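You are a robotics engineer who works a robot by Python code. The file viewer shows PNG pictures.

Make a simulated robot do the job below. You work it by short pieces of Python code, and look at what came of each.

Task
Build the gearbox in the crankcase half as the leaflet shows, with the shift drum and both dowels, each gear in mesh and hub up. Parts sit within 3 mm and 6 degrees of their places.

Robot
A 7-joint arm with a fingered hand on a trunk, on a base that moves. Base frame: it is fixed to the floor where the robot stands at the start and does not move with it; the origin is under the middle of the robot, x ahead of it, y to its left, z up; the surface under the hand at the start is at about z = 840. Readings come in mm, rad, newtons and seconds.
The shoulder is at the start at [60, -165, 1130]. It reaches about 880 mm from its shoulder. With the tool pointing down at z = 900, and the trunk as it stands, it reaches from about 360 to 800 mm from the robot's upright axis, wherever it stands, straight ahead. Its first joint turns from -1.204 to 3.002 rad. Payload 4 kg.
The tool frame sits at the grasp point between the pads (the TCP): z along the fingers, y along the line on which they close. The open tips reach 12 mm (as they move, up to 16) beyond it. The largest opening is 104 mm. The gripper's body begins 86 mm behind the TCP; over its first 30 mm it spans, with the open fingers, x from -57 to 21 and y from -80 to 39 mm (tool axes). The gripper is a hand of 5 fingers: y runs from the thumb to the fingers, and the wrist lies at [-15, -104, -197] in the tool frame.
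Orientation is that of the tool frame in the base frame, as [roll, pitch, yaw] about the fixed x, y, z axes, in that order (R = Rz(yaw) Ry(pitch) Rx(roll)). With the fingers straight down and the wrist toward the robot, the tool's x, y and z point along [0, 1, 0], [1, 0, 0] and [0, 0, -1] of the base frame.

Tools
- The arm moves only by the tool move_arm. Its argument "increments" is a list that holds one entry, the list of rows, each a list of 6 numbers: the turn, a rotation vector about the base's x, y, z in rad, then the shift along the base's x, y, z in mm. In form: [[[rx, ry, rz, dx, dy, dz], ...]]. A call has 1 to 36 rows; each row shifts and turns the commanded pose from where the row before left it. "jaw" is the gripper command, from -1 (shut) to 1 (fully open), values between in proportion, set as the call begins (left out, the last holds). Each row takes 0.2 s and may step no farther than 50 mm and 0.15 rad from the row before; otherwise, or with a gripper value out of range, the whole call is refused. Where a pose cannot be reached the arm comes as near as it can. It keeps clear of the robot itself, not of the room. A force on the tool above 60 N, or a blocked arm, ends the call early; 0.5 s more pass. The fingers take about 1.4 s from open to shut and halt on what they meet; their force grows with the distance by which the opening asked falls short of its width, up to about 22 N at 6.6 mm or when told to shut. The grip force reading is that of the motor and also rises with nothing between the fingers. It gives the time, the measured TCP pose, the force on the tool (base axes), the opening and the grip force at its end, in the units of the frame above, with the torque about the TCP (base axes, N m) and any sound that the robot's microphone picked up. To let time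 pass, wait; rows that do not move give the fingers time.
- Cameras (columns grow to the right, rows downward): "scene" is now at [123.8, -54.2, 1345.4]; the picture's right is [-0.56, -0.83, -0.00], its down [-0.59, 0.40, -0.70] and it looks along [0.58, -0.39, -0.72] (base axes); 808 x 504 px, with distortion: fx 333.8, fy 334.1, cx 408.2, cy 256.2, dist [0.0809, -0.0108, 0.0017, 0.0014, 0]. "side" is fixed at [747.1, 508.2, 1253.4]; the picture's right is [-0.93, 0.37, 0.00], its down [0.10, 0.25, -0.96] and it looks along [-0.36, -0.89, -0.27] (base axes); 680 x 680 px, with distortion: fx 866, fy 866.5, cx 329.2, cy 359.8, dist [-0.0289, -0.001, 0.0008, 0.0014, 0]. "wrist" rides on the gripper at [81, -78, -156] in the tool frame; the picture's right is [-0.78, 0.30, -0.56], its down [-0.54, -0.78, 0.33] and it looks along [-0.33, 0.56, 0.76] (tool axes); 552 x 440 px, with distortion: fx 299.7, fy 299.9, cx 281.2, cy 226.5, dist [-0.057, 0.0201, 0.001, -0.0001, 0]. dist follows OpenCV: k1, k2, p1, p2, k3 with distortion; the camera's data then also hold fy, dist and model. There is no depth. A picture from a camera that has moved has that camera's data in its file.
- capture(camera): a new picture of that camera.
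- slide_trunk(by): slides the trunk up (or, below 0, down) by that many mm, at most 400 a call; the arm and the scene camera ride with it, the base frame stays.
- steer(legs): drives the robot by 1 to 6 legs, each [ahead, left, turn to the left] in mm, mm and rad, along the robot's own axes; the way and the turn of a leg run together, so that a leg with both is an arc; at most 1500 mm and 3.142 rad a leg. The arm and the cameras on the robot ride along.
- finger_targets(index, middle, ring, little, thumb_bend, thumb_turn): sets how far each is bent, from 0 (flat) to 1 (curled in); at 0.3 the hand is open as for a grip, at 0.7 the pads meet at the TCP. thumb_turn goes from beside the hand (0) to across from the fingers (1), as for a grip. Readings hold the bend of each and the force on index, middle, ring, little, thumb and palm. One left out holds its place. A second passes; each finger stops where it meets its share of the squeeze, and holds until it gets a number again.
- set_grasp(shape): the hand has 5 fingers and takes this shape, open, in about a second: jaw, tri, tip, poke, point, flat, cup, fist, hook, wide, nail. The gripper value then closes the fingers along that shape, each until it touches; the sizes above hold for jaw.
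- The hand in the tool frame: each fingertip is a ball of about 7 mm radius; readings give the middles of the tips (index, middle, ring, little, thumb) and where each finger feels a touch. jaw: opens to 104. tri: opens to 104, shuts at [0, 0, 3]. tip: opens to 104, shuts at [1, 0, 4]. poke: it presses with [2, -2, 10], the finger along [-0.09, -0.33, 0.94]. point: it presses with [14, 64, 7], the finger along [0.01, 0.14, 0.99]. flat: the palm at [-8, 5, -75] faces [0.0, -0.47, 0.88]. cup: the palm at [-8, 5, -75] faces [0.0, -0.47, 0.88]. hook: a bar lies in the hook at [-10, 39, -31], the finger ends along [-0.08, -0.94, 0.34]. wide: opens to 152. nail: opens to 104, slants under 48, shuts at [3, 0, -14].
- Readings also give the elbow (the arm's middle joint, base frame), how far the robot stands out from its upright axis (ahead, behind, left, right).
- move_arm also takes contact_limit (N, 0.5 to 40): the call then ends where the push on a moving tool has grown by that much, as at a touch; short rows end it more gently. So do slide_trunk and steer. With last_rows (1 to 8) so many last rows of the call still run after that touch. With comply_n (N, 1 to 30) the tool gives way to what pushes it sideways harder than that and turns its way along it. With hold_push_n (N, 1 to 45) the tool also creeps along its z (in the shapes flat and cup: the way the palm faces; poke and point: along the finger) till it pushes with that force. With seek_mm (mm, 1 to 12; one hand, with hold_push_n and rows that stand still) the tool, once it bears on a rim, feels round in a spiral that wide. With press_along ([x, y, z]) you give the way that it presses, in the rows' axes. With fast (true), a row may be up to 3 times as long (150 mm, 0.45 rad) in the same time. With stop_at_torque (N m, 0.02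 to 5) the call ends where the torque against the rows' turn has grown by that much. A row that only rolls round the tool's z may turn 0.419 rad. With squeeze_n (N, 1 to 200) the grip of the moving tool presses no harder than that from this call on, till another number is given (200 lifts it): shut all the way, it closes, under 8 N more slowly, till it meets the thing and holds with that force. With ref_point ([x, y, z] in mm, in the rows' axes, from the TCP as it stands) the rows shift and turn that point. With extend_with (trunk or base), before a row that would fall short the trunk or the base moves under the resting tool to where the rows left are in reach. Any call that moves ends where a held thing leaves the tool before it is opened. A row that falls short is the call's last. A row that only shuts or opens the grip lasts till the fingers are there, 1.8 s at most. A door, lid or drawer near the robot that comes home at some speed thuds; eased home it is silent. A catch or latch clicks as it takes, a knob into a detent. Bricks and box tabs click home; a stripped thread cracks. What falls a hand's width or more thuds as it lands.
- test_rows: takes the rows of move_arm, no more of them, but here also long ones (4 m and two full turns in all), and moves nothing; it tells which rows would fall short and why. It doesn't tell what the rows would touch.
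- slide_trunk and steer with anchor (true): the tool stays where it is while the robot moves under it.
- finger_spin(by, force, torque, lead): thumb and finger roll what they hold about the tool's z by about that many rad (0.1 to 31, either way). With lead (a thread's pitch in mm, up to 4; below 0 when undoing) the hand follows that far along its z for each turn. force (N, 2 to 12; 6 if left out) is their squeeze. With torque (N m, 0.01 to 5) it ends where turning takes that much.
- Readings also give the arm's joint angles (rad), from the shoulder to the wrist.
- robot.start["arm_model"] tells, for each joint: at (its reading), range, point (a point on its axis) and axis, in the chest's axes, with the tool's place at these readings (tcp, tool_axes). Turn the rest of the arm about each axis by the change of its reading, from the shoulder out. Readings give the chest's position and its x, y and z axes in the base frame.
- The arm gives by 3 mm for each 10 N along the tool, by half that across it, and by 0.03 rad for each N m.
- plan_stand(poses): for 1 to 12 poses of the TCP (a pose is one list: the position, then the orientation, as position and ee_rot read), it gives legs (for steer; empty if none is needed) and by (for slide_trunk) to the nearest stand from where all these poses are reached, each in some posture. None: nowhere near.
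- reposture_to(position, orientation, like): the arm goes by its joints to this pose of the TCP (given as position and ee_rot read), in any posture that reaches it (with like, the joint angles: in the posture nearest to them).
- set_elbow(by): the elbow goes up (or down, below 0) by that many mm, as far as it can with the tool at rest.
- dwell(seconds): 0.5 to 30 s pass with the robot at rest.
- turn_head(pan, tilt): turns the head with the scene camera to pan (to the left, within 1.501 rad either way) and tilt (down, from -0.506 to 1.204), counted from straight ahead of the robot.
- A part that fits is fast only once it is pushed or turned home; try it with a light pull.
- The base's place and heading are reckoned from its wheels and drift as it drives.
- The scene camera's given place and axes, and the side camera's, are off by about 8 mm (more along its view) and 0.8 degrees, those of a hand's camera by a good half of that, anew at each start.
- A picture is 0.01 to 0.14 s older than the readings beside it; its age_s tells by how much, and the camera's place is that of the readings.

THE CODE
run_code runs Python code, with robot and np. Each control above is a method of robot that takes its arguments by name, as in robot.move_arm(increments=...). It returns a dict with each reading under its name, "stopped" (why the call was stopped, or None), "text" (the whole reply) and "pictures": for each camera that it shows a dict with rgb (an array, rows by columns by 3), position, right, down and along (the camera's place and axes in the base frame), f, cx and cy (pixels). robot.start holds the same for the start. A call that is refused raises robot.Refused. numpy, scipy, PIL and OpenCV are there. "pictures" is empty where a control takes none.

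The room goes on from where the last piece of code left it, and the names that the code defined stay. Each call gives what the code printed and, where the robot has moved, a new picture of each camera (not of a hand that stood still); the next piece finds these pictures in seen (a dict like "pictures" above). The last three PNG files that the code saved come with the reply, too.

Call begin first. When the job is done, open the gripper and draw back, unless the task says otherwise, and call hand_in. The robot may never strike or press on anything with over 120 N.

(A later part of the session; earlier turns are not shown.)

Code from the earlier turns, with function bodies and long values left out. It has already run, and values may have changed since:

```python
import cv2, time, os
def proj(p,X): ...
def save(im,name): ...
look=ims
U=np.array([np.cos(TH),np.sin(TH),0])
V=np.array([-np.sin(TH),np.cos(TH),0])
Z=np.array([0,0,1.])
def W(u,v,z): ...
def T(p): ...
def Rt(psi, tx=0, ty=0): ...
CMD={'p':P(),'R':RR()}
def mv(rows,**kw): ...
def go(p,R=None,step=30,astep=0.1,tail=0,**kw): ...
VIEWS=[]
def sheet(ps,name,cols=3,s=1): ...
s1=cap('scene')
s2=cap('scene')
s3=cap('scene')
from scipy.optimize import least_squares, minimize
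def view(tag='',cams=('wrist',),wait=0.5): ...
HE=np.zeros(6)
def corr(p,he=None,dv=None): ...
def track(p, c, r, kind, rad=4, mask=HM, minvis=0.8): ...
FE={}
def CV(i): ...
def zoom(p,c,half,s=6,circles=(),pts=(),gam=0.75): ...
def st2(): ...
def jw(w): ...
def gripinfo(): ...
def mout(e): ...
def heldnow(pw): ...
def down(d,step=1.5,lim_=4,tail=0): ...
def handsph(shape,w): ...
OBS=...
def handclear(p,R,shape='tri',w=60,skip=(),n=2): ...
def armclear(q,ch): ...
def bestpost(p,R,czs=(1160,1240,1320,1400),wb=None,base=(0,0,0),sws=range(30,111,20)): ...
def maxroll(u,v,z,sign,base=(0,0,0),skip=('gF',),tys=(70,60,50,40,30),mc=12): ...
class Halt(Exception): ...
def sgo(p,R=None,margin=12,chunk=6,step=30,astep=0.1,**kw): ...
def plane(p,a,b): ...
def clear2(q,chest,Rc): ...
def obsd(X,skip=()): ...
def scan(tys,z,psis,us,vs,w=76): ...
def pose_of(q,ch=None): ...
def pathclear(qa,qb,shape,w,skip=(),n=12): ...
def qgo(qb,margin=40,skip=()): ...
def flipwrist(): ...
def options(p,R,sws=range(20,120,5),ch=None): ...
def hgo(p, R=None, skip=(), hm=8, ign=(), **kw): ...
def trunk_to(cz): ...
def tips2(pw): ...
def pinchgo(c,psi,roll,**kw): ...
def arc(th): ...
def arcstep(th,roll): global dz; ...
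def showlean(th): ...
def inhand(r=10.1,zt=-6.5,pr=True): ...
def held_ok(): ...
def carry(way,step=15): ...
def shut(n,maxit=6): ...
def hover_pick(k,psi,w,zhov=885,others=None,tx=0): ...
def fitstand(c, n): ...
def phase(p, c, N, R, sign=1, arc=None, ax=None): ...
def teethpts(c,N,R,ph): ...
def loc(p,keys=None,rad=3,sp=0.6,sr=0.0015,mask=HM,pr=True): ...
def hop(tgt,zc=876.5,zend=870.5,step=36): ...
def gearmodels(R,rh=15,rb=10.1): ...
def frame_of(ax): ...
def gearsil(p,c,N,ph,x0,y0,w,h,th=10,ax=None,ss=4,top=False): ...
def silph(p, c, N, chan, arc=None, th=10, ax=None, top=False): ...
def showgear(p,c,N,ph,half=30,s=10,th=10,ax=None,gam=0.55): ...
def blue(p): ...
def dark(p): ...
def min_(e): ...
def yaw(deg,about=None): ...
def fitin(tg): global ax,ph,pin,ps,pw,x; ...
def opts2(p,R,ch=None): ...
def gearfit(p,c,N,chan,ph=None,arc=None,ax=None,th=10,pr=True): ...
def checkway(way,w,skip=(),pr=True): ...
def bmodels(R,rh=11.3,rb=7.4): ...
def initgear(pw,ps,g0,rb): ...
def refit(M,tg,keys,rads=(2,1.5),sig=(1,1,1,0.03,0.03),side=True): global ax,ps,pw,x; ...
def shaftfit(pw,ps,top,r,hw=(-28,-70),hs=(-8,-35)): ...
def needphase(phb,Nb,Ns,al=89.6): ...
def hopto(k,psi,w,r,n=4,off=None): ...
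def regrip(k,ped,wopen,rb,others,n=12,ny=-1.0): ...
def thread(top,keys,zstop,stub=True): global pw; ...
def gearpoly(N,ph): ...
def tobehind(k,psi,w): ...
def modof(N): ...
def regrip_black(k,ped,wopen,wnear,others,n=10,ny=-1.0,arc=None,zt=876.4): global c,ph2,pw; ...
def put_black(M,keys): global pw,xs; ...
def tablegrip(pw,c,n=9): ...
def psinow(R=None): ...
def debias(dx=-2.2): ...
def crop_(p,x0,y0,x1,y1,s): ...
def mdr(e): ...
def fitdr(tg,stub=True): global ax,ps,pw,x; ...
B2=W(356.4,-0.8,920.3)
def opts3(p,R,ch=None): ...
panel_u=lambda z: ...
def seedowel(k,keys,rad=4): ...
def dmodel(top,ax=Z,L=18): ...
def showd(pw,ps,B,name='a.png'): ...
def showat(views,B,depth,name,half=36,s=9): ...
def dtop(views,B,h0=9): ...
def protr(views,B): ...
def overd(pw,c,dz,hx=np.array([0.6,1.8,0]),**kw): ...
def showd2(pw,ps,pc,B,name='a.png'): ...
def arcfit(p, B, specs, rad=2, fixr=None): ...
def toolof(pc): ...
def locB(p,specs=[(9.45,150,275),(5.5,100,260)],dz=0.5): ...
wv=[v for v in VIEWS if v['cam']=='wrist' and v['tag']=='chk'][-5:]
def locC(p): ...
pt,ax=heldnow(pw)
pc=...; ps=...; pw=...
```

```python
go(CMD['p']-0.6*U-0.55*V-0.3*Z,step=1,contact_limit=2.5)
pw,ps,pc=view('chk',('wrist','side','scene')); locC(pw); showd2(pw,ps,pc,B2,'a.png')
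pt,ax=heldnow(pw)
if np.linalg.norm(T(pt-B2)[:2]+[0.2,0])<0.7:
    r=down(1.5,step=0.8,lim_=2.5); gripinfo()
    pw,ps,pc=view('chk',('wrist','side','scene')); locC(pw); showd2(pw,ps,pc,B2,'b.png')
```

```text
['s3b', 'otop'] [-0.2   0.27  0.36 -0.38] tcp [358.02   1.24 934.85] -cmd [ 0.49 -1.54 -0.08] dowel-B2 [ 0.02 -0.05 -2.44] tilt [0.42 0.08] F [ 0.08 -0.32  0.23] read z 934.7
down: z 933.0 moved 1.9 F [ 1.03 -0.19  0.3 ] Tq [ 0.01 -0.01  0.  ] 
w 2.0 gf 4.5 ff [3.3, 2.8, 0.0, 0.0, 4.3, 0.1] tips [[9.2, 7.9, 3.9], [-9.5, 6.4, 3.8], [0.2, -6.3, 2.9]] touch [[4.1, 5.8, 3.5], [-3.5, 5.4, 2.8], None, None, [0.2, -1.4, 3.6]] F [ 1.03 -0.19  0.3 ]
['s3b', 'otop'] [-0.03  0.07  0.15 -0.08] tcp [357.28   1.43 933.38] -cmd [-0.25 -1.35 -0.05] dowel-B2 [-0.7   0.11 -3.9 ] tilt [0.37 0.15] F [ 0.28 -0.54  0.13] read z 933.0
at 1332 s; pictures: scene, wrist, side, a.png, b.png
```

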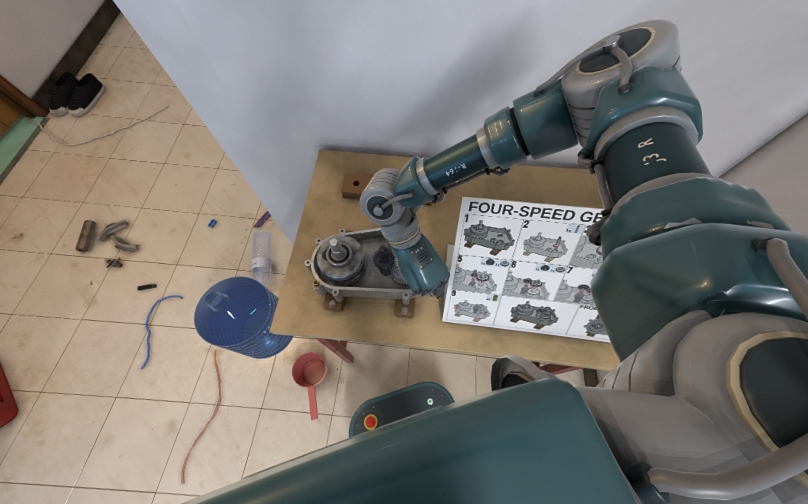

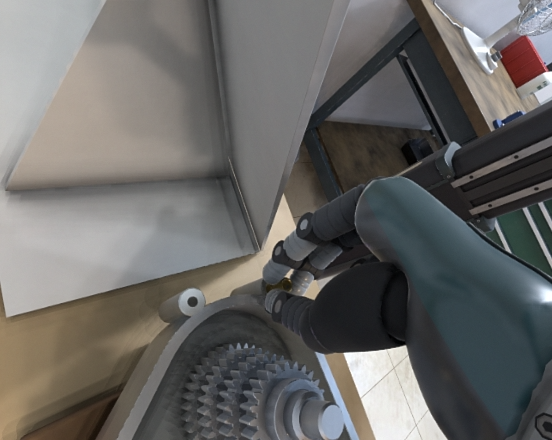

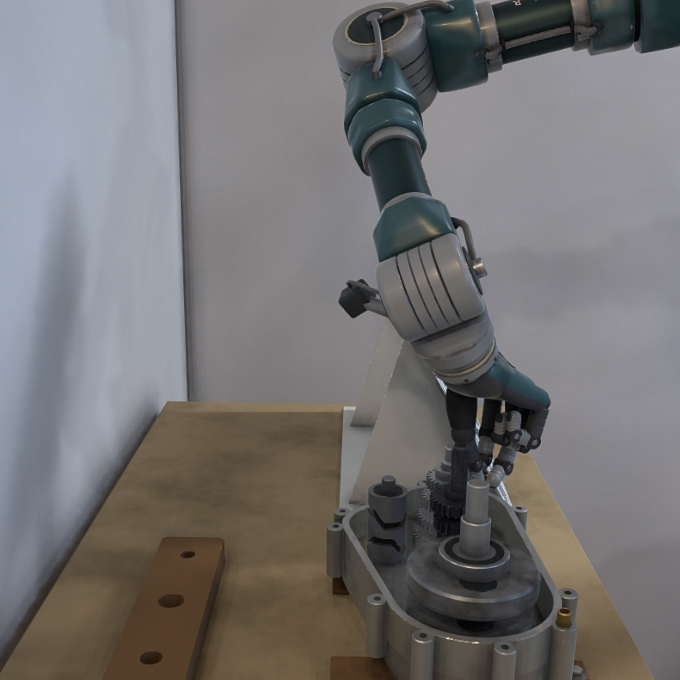

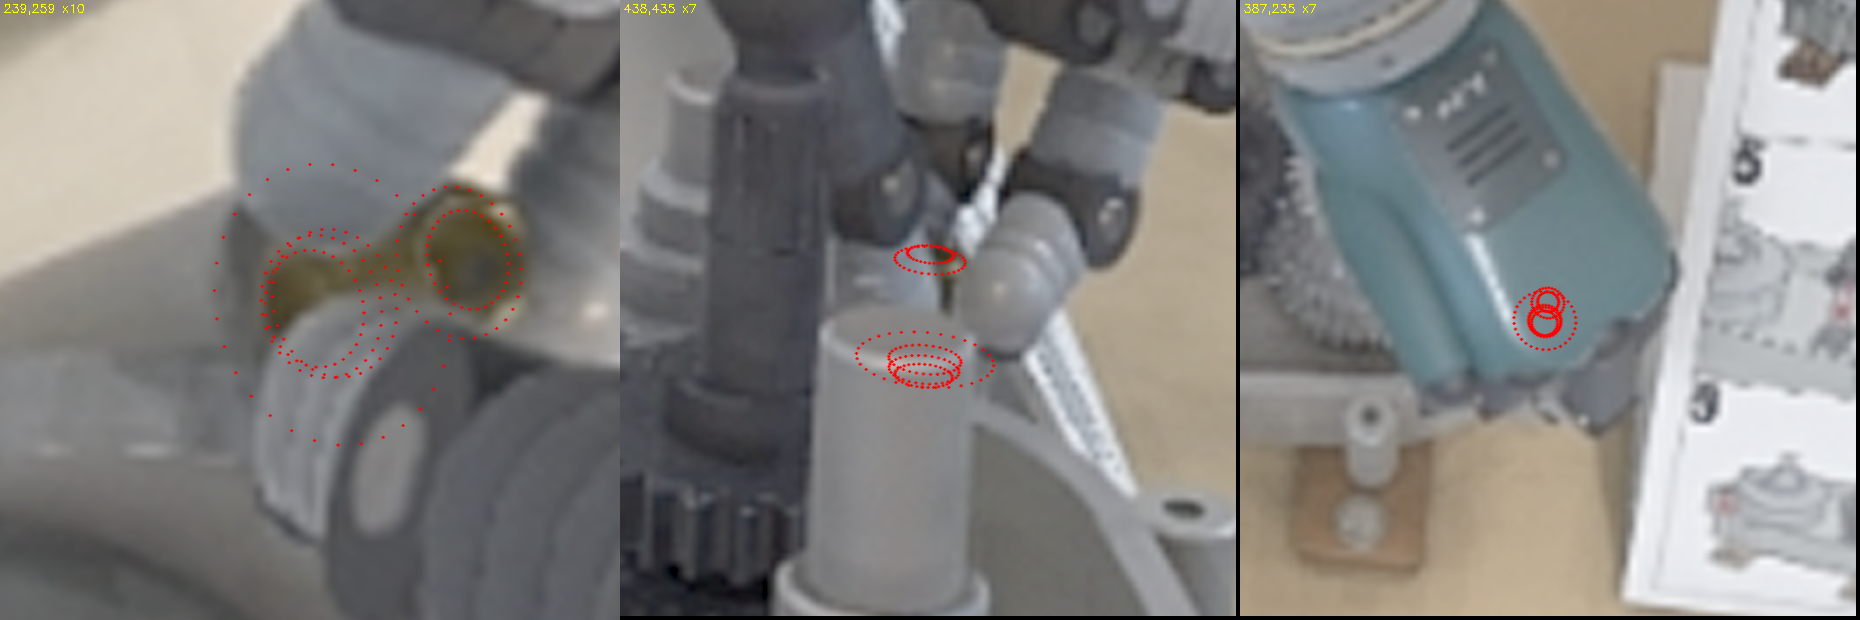

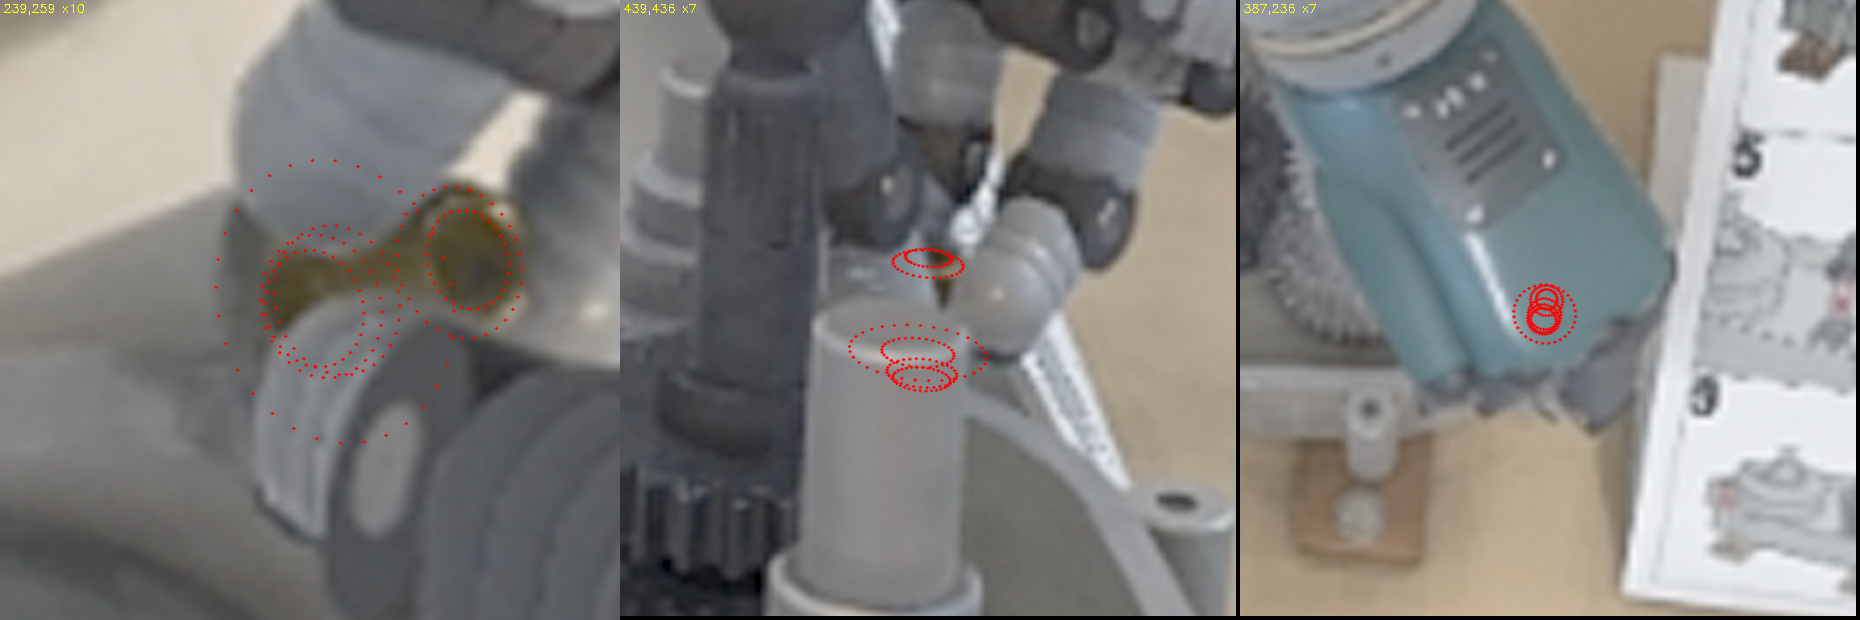

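```python
go(CMD['p']+0.35*U-1.2*Z,step=0.7,contact_limit=2.5)
pw=view('chk'); locC(pw); gripinfo()
r=mv([[0.]*6]*5,jaw=jw(10)); gripinfo(); print(r.get('sound'))
pw,ps=view('chk',('wrist','side')); locC(pw)
showat([pw,ps],B2,8.2,'b.png')
```

```text
['s3b', 'otop'] [-0.25  0.2   0.54 -0.36] tcp [358.22   0.74 932.43] -cmd [ 0.34 -2.04  0.2 ] dowel-B2 [ 0.23 -0.55 -4.86] tilt [0.37 0.07] F [ 0.23  0.17 -0.01] read z 931.9
w 2.0 gf 4.7 ff [3.2, 3.4, 0.1, 0.1, 4.1, 0.0] tips [[9.2, 7.9, 3.9], [-9.5, 6.4, 3.8], [0.2, -6.3, 2.9]] touch [[5.0, 6.7, 5.4], [-4.7, 5.3, 2.8], None, None, [0.5, -0.8, 3.5]] F [ 0.23  0.17 -0.01]
w 9.2 gf 0.1 ff [0.0, 0.1, 0.0, 0.0, 0.1, 0.0] tips [[8.3, 11.8, 3.6], [-8.4, 12.5, 4.4], [0.3, -12.8, 3.8]] touch None F [ 0.07  0.1  -0.19]
None
['s3b', 'otop'] [-0.29  0.21  0.61 -0.39] tcp [358.3    0.73 932.36] -cmd [ 0.41 -2.05  0.14] dowel-B2 [ 0.32 -0.56 -4.92] tilt [0.35 0.06] F [-0.11  0.15 -0.03] read z 931.8
at 1335 s; pictures: scene, wrist, side, b.png
```

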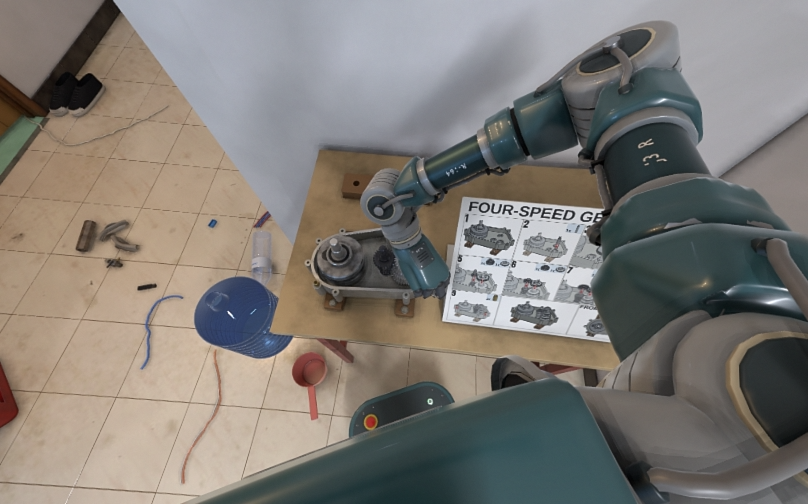

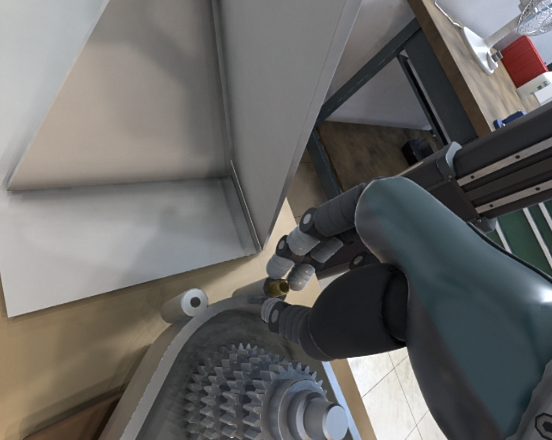

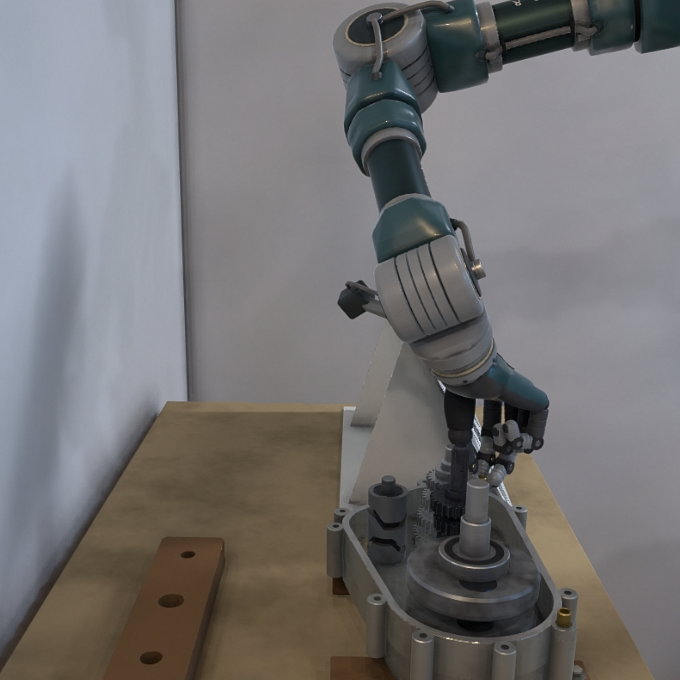

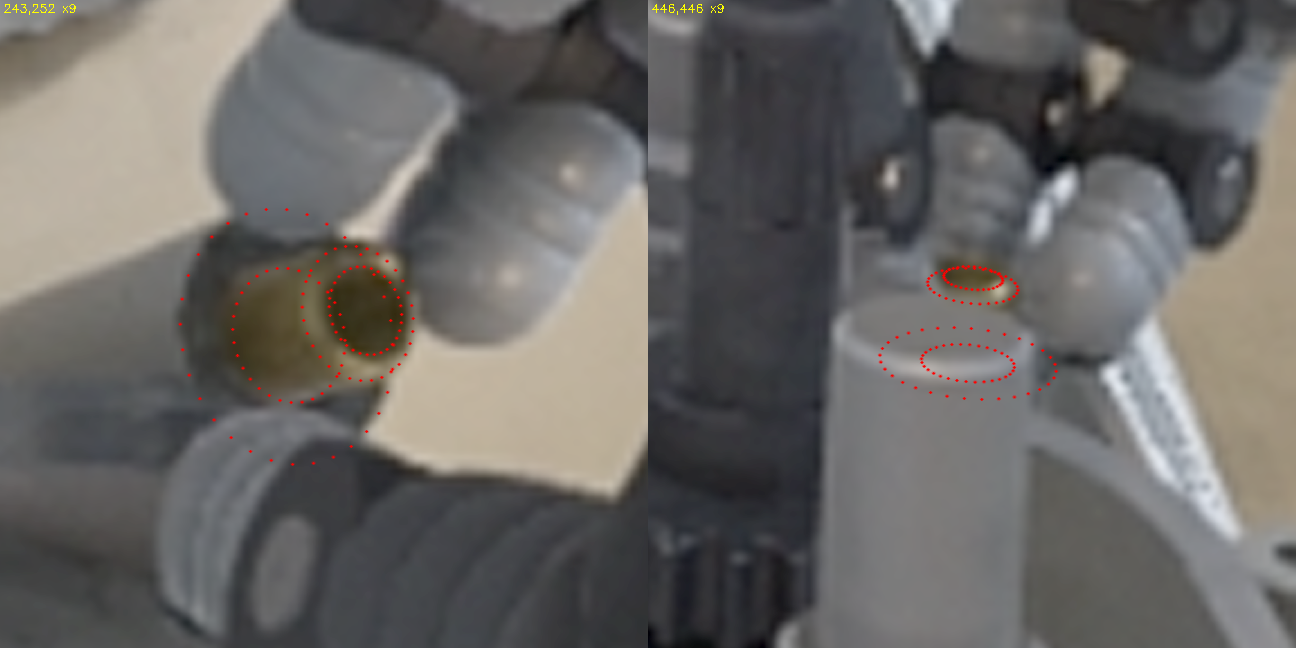

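```python
r=go(CMD['p']+22*Z,step=3,contact_limit=3); gripinfo()
pw,ps=view('chk',('wrist','side')); locC(pw); protr([pw,ps],B2)
showat([pw,ps],B2,8.2,'b.png',half=26,s=12)
hgo(W(358,5,1030),CMD['R'],step=12,hm=5); st2()
```

```text
w 9.2 gf 0.0 ff [0.0, 0.1, 0.0, 0.0, 0.1, 0.0] tips [[8.3, 11.8, 3.6], [-8.4, 12.5, 4.4], [0.3, -12.8, 3.8]] touch None F [1.26 0.09 0.2 ]
['s3b', 'otop'] [-0.01 -0.43  0.2   0.87] tcp [358.92   1.74 954.9 ] -cmd [ 1.04 -1.04  0.67] dowel-B2 [ 0.91  0.45 17.61] tilt [0.44 0.11] F [ 0.43 -0.12 -0.33] read z 953.9
proud [('wrist', np.float64(9.95), np.float64(0.46)), ('side', np.float64(10.0), np.float64(0.69))]
uvz [ 359.28    2.8  1029.2 ] sw 73 q [ 1.52  0.64 -2.04  1.93 -1.28  1.53  0.84] lim 0.48 (66, 'palm') fore (130, 266) cz 1394.7 F [0.28 0.11 1.4 ] None
at 1340 s; pictures: scene, wrist, side, b.png
```

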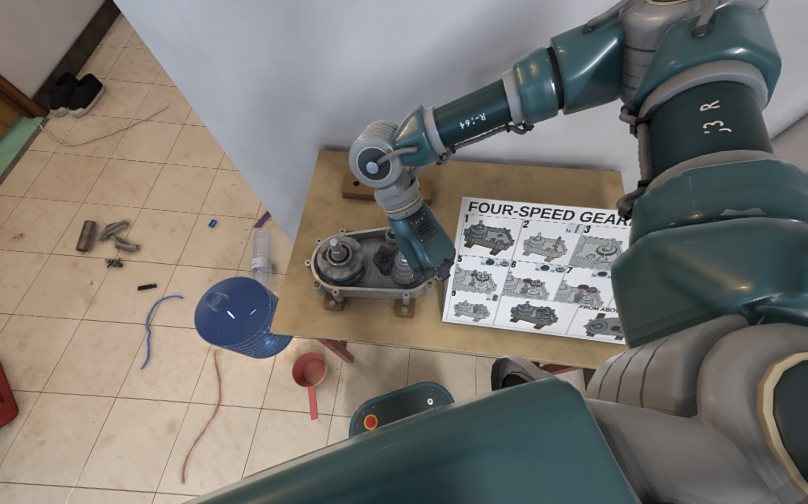

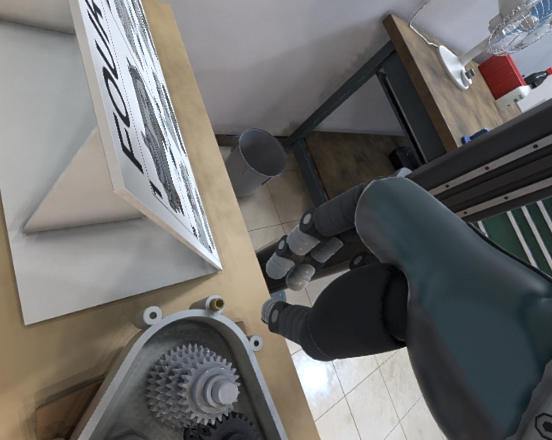

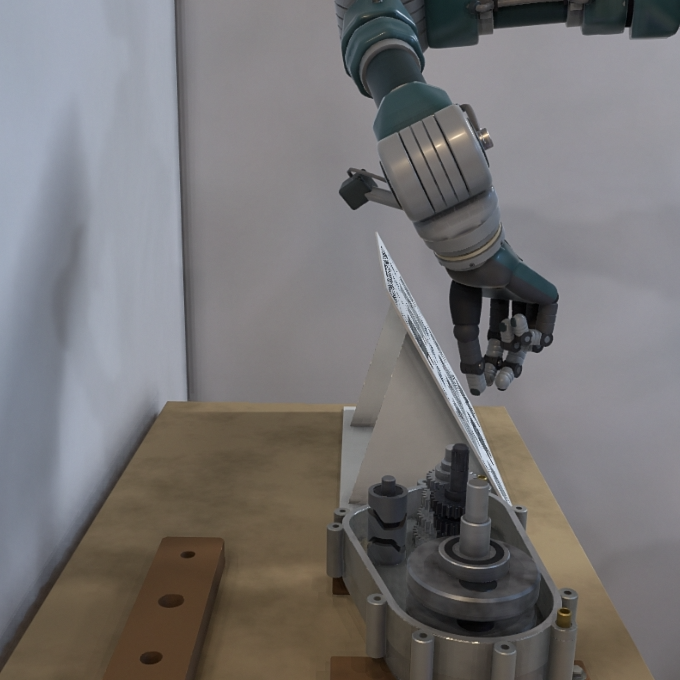

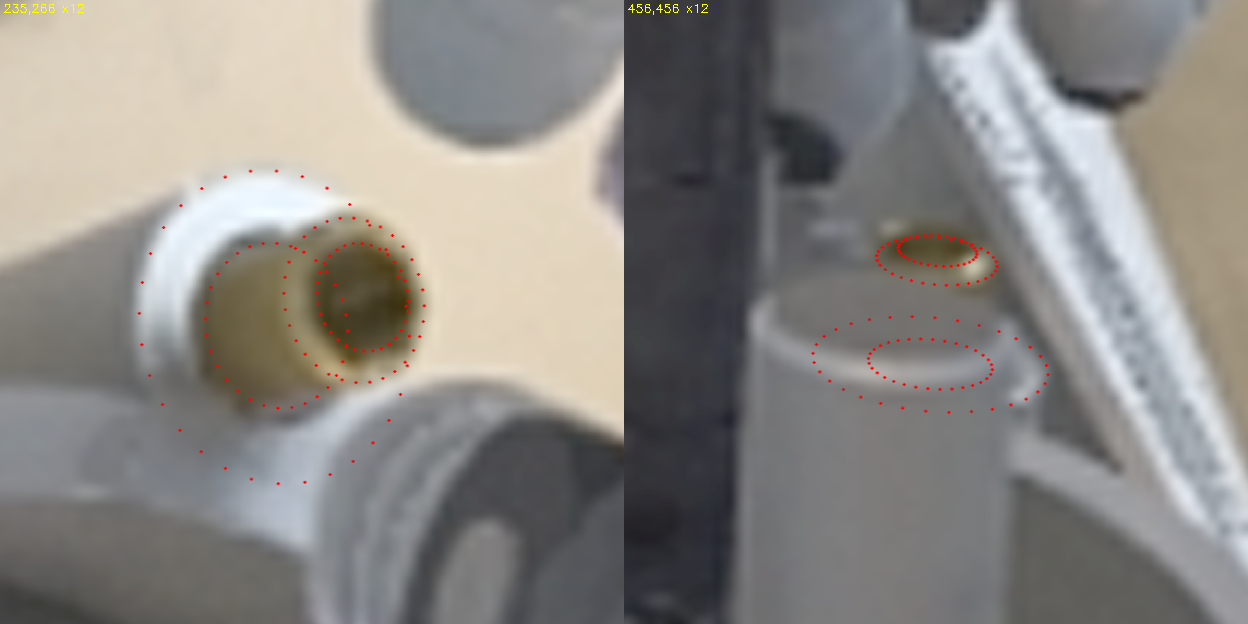

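```python
import os,glob
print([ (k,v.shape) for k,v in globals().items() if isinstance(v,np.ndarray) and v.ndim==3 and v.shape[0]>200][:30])
print(sorted(glob.glob('*.png')))
print(OBS)
fin=[]
hgo(W(330,70,1060),Rt(-136),step=20)
for (u,v,z,psi) in [(310,90,1040,-110),(330,130,1040,-150),(400,150,1045,-175)]:
    try:
        hgo(W(u,v,z),Rt(psi),step=20,hm=20); p=view('final'); loc(p,['crank','s1','s2','s3','s4','s5','s6','s7','s8']); fin.append(p)
    except Halt as e: print(e)
sheet([zoom(CV(p),W(405,75,930),(100,100),3) for p in fin],'a.png',3)
```

```text
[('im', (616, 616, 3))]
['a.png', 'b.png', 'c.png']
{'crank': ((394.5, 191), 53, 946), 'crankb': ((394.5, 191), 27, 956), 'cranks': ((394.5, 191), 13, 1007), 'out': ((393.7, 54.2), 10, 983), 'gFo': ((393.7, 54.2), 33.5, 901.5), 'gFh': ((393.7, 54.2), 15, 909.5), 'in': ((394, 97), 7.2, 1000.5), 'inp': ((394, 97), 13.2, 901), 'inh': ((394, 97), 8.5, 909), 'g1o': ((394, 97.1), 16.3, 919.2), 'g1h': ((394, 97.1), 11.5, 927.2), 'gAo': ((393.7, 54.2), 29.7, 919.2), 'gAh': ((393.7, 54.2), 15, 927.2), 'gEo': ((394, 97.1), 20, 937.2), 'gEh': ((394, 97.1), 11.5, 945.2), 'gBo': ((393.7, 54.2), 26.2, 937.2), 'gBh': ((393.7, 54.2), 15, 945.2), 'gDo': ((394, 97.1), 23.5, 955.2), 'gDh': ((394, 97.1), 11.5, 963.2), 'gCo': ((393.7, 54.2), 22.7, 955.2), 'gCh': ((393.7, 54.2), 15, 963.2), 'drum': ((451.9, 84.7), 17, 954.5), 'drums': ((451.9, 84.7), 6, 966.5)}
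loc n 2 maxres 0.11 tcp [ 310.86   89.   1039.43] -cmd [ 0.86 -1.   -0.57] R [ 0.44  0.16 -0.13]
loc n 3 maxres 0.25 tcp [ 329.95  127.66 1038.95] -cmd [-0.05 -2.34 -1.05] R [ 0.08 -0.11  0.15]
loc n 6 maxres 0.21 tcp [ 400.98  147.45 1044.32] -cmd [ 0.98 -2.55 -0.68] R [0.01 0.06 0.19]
at 1347 s; pictures: scene, wrist, side, a.png
```

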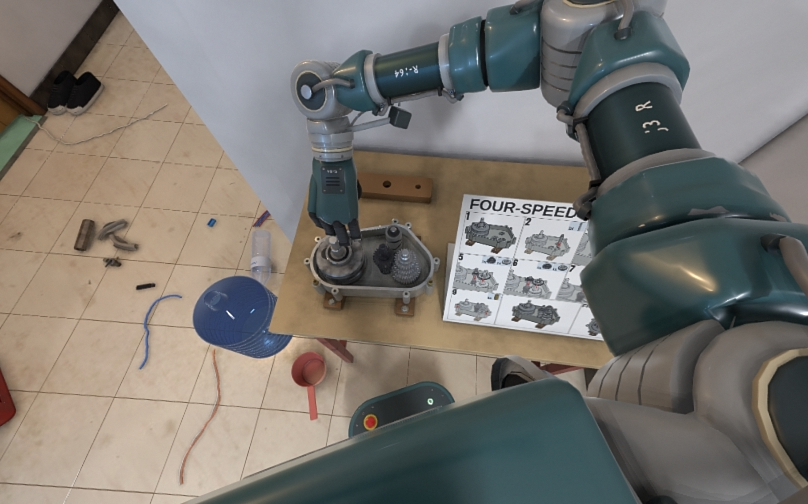

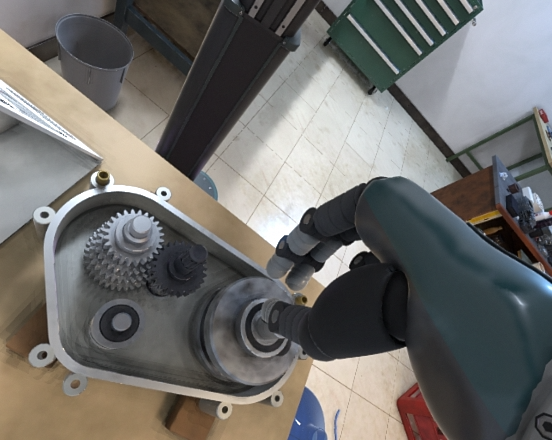

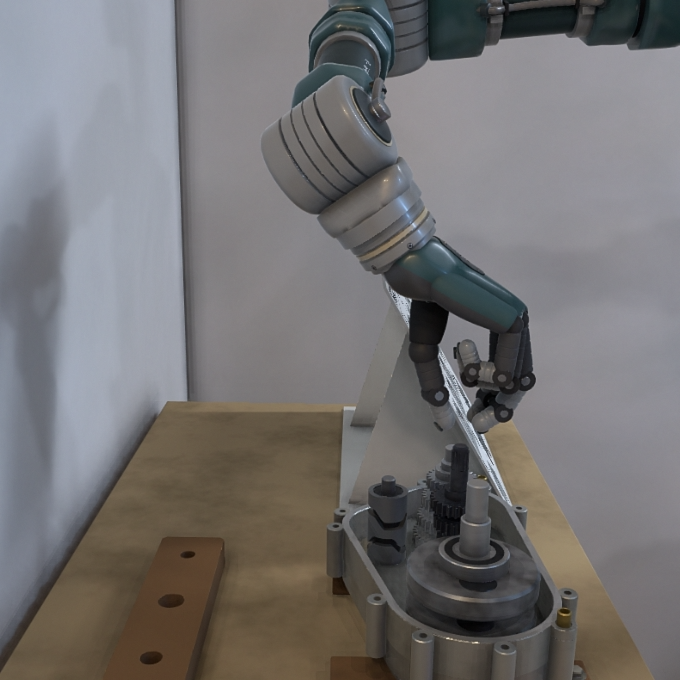

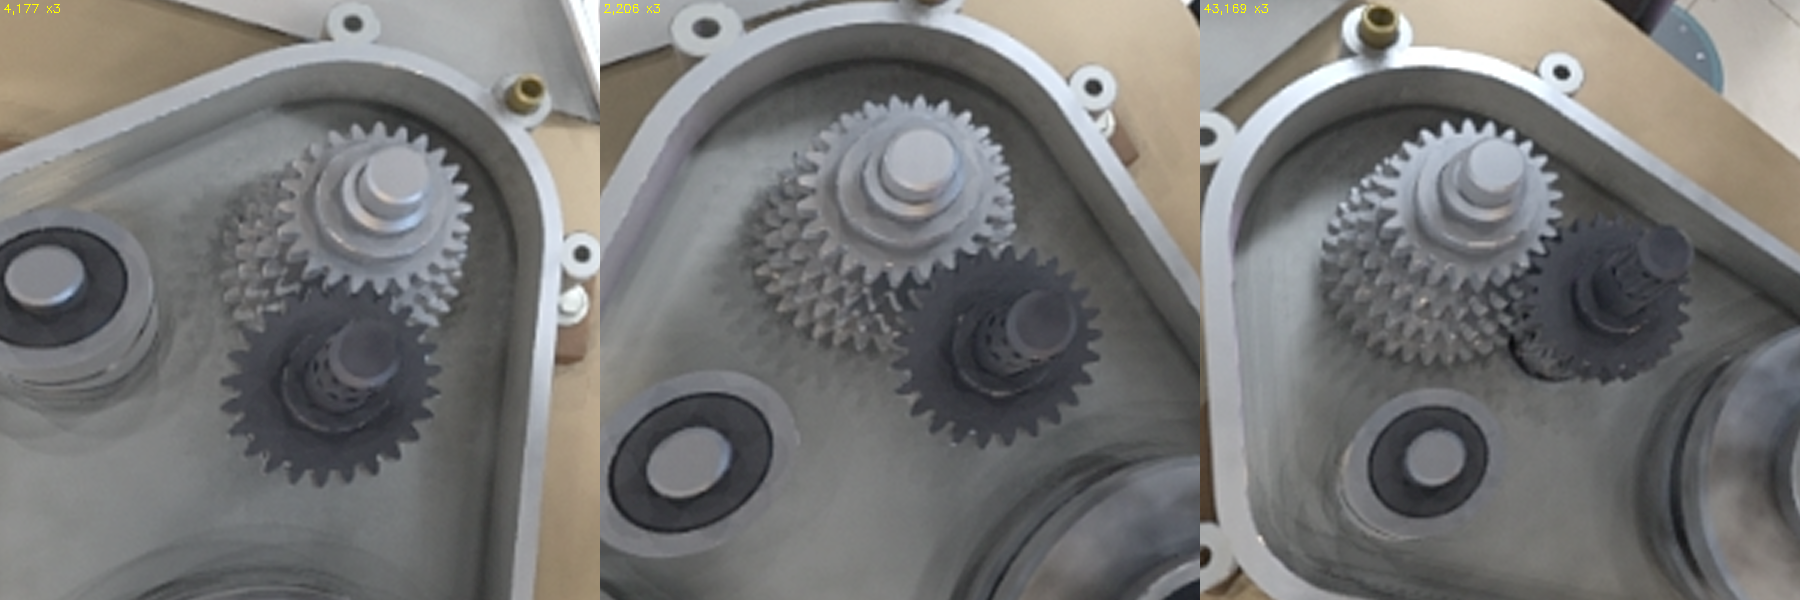

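```python
from collections import Counter
print([(i,v['cam'],v['tag']) for i,v in enumerate(VIEWS) if 'leaf' in v['tag'].lower() or i<45])
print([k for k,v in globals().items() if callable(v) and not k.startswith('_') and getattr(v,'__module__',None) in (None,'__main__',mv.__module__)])
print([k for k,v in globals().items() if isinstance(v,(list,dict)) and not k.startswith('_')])
```

```text
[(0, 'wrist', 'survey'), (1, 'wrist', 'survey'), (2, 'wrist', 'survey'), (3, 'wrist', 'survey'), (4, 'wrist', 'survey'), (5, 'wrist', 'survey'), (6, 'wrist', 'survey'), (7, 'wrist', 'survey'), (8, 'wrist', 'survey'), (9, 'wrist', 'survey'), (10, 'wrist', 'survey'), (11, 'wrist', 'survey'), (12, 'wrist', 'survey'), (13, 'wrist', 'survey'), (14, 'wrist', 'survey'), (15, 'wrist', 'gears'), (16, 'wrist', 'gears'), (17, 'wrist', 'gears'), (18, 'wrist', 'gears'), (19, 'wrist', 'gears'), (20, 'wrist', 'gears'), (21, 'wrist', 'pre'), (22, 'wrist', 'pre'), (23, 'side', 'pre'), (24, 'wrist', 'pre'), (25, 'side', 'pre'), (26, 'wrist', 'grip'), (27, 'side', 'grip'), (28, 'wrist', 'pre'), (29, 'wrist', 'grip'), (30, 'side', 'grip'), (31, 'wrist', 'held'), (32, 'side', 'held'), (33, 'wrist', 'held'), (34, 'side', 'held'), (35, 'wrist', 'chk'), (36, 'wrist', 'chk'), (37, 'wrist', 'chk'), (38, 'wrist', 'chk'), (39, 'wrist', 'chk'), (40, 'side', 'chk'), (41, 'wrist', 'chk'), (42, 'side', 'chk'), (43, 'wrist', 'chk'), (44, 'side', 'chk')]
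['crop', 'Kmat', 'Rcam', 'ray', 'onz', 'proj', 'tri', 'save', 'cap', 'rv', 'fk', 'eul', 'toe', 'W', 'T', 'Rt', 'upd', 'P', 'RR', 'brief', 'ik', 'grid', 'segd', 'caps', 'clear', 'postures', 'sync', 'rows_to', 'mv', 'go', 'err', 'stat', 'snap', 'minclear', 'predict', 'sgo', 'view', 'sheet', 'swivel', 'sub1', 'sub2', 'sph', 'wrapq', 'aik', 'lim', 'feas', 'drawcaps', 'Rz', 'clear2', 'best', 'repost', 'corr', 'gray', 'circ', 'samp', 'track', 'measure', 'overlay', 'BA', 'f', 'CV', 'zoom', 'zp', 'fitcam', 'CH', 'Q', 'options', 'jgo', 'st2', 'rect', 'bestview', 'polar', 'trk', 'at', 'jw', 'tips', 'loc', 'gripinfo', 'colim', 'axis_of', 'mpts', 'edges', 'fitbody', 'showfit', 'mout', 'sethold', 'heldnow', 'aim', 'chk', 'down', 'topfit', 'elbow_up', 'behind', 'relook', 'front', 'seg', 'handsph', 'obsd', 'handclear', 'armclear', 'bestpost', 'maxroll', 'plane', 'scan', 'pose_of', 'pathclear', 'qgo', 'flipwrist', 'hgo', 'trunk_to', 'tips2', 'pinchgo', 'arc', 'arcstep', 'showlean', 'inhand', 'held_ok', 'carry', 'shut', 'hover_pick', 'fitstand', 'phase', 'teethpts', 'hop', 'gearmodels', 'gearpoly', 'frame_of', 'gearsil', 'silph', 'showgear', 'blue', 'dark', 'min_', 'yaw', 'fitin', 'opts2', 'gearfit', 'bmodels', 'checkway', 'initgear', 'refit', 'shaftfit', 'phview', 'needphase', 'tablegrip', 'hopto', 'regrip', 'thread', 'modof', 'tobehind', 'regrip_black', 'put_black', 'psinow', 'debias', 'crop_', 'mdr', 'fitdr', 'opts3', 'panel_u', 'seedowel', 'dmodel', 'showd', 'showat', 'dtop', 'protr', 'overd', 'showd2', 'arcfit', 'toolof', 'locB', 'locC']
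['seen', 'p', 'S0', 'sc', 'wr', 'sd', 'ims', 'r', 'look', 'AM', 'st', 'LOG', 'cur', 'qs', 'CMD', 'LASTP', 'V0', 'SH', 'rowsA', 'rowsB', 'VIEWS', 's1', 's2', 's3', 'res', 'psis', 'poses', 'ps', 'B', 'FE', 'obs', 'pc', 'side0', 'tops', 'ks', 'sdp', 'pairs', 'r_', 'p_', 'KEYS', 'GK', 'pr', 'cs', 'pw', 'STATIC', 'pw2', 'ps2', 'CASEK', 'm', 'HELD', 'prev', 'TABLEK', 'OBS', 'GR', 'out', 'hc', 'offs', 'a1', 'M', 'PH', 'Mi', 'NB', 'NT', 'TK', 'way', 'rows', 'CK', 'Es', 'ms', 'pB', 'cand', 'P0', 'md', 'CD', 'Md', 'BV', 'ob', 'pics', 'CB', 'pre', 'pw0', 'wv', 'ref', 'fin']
at 1347 s; pictures: none, as the robot has not moved
```

```python
def ispic(x): return isinstance(x,dict) and 'rgb' in x
for k in ['SH','V0','LOG','look','s1','s2','s3','pics','S0','BV']:
    v=globals()[k]
    print(k,type(v).__name__,len(v),(list(v)[:8] if isinstance(v,dict) else [type(x).__name__ for x in v[:3]]))
```

```text
SH dict 6 [('tri', 0), ('tri', -0.7), ('tip', 0), ('tip', -0.7), ('nail', 0), ('nail', -0.7)]
V0 dict 3 ['scene', 'wrist', 'side']
LOG list 1177 ['dict', 'dict', 'dict']
look list 4 ['dict', 'dict', 'dict']
s1 dict 13 ['position', 'right', 'down', 'along', 'f', 'cx', 'cy', 'fy']
s2 dict 13 ['position', 'right', 'down', 'along', 'f', 'cx', 'cy', 'fy']
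s3 dict 13 ['position', 'right', 'down', 'along', 'f', 'cx', 'cy', 'fy']
pics dict 21 ['position', 'right', 'down', 'along', 'f', 'cx', 'cy', 'fy']
S0 dict 3 ['scene', 'wrist', 'side']
BV list 4 ['dict', 'dict', 'dict']
at 1347 s; pictures: none, as the robot has not moved
```

```python
c=[x for x in look if ispic(x)]+[x for x in (s1,s2,s3) if ispic(x)]
for x in c: print(x['rgb'].shape,T(x['position']),T(x['along']))
sheet(c,'a.png',3,s=0.75)
sheet(VIEWS[:15],'b.png',5,s=0.65)
```

```text
(504, 808, 3) [  46.72  102.8  1345.8 ] [-0.02  0.7  -0.71]
(504, 808, 3) [  94.66   53.17 1315.6 ] [ 0.28  0.24 -0.93]
(504, 808, 3) [  94.46  -66.3  1354.2 ] [ 0.37 -0.66 -0.65]
(504, 808, 3) [ 108.45   14.4  1315.4 ] [ 0.36  0.   -0.93]
(504, 808, 3) [  32.19   73.84 1485.5 ] [-0.12  0.35 -0.93]
(504, 808, 3) [  77.92  -36.56 1485.2 ] [ 0.16 -0.32 -0.93]
(504, 808, 3) [ 106.41   39.96 1485.2 ] [ 0.33  0.14 -0.93]
at 1347 s; pictures: a.png, b.png
```

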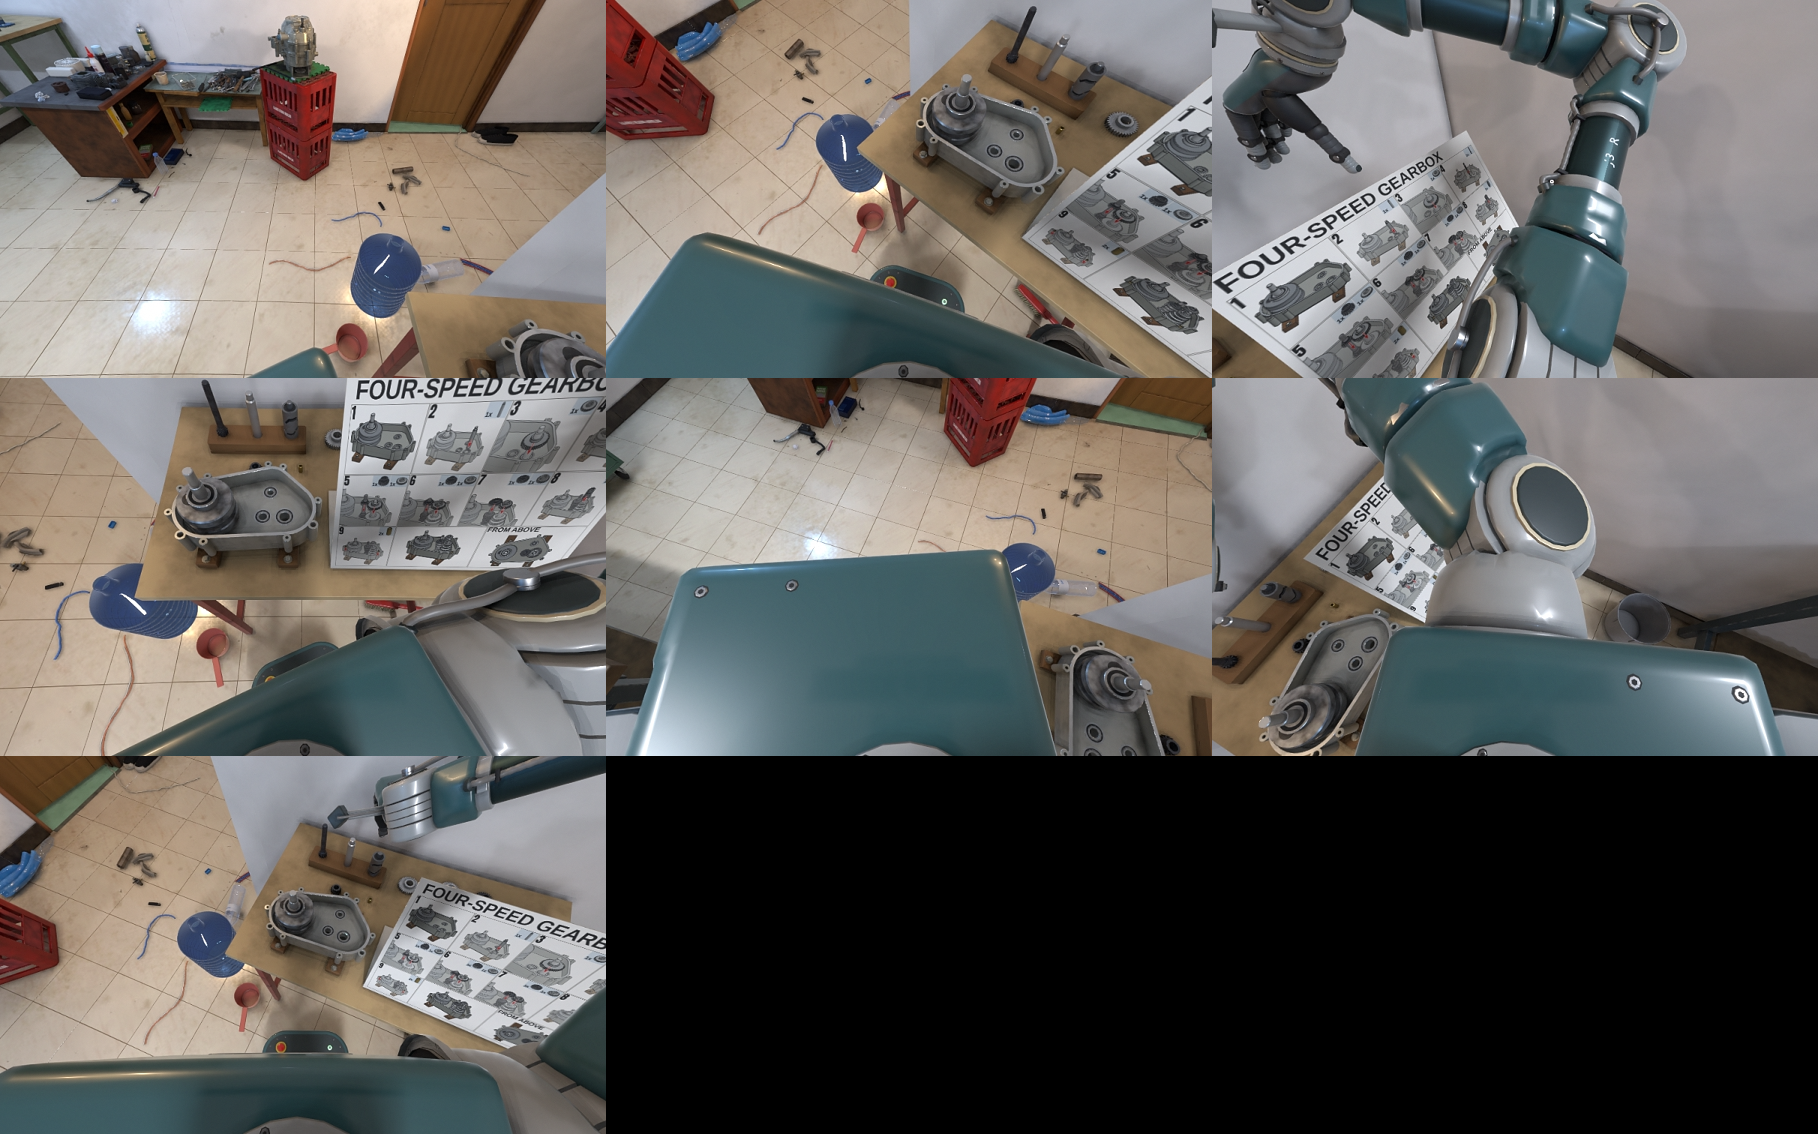

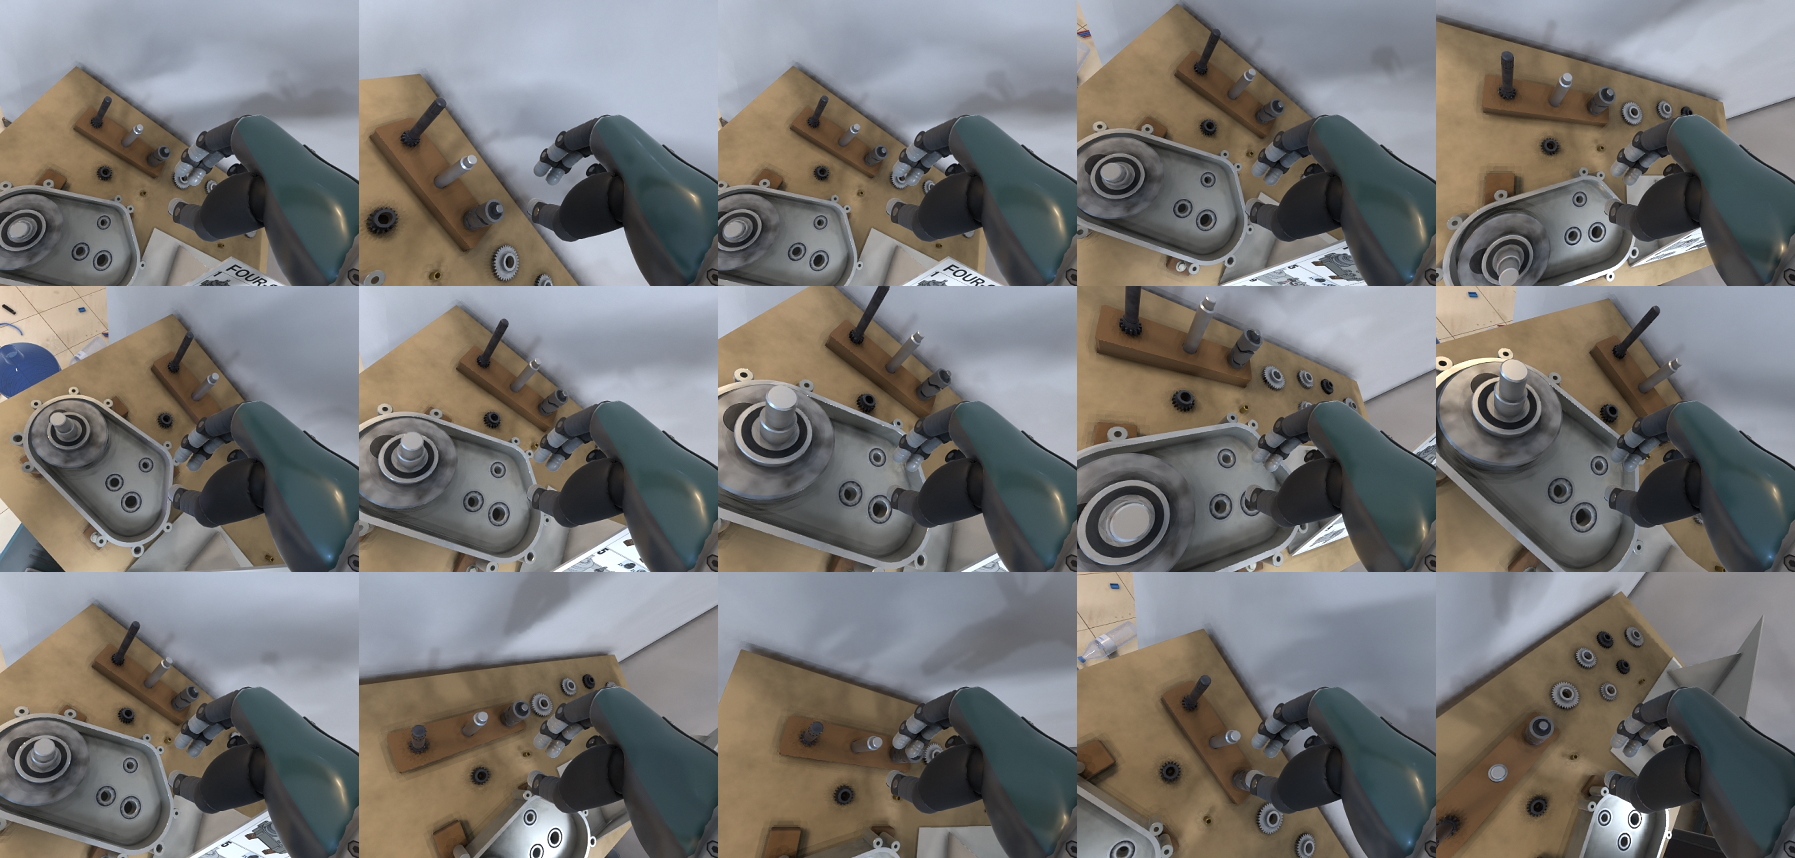

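```python
ps=view('final',('side',),wait=0)
a=look[1]['rgb']; b=look[3]['rgb']
i1=cv2.resize(a[270:470,570:808],None,fx=4,fy=4,interpolation=cv2.INTER_CUBIC)
i2=cv2.resize(b[110:265,440:808],None,fx=5,fy=5,interpolation=cv2.INTER_CUBIC)
save(i2,'a.png')
sheet([i1,zoom(CV(ps),(440,545),(115,110),3.6,gam=0.65)],'b.png',2)
```

```text
at 1347 s; pictures: a.png, b.png
```

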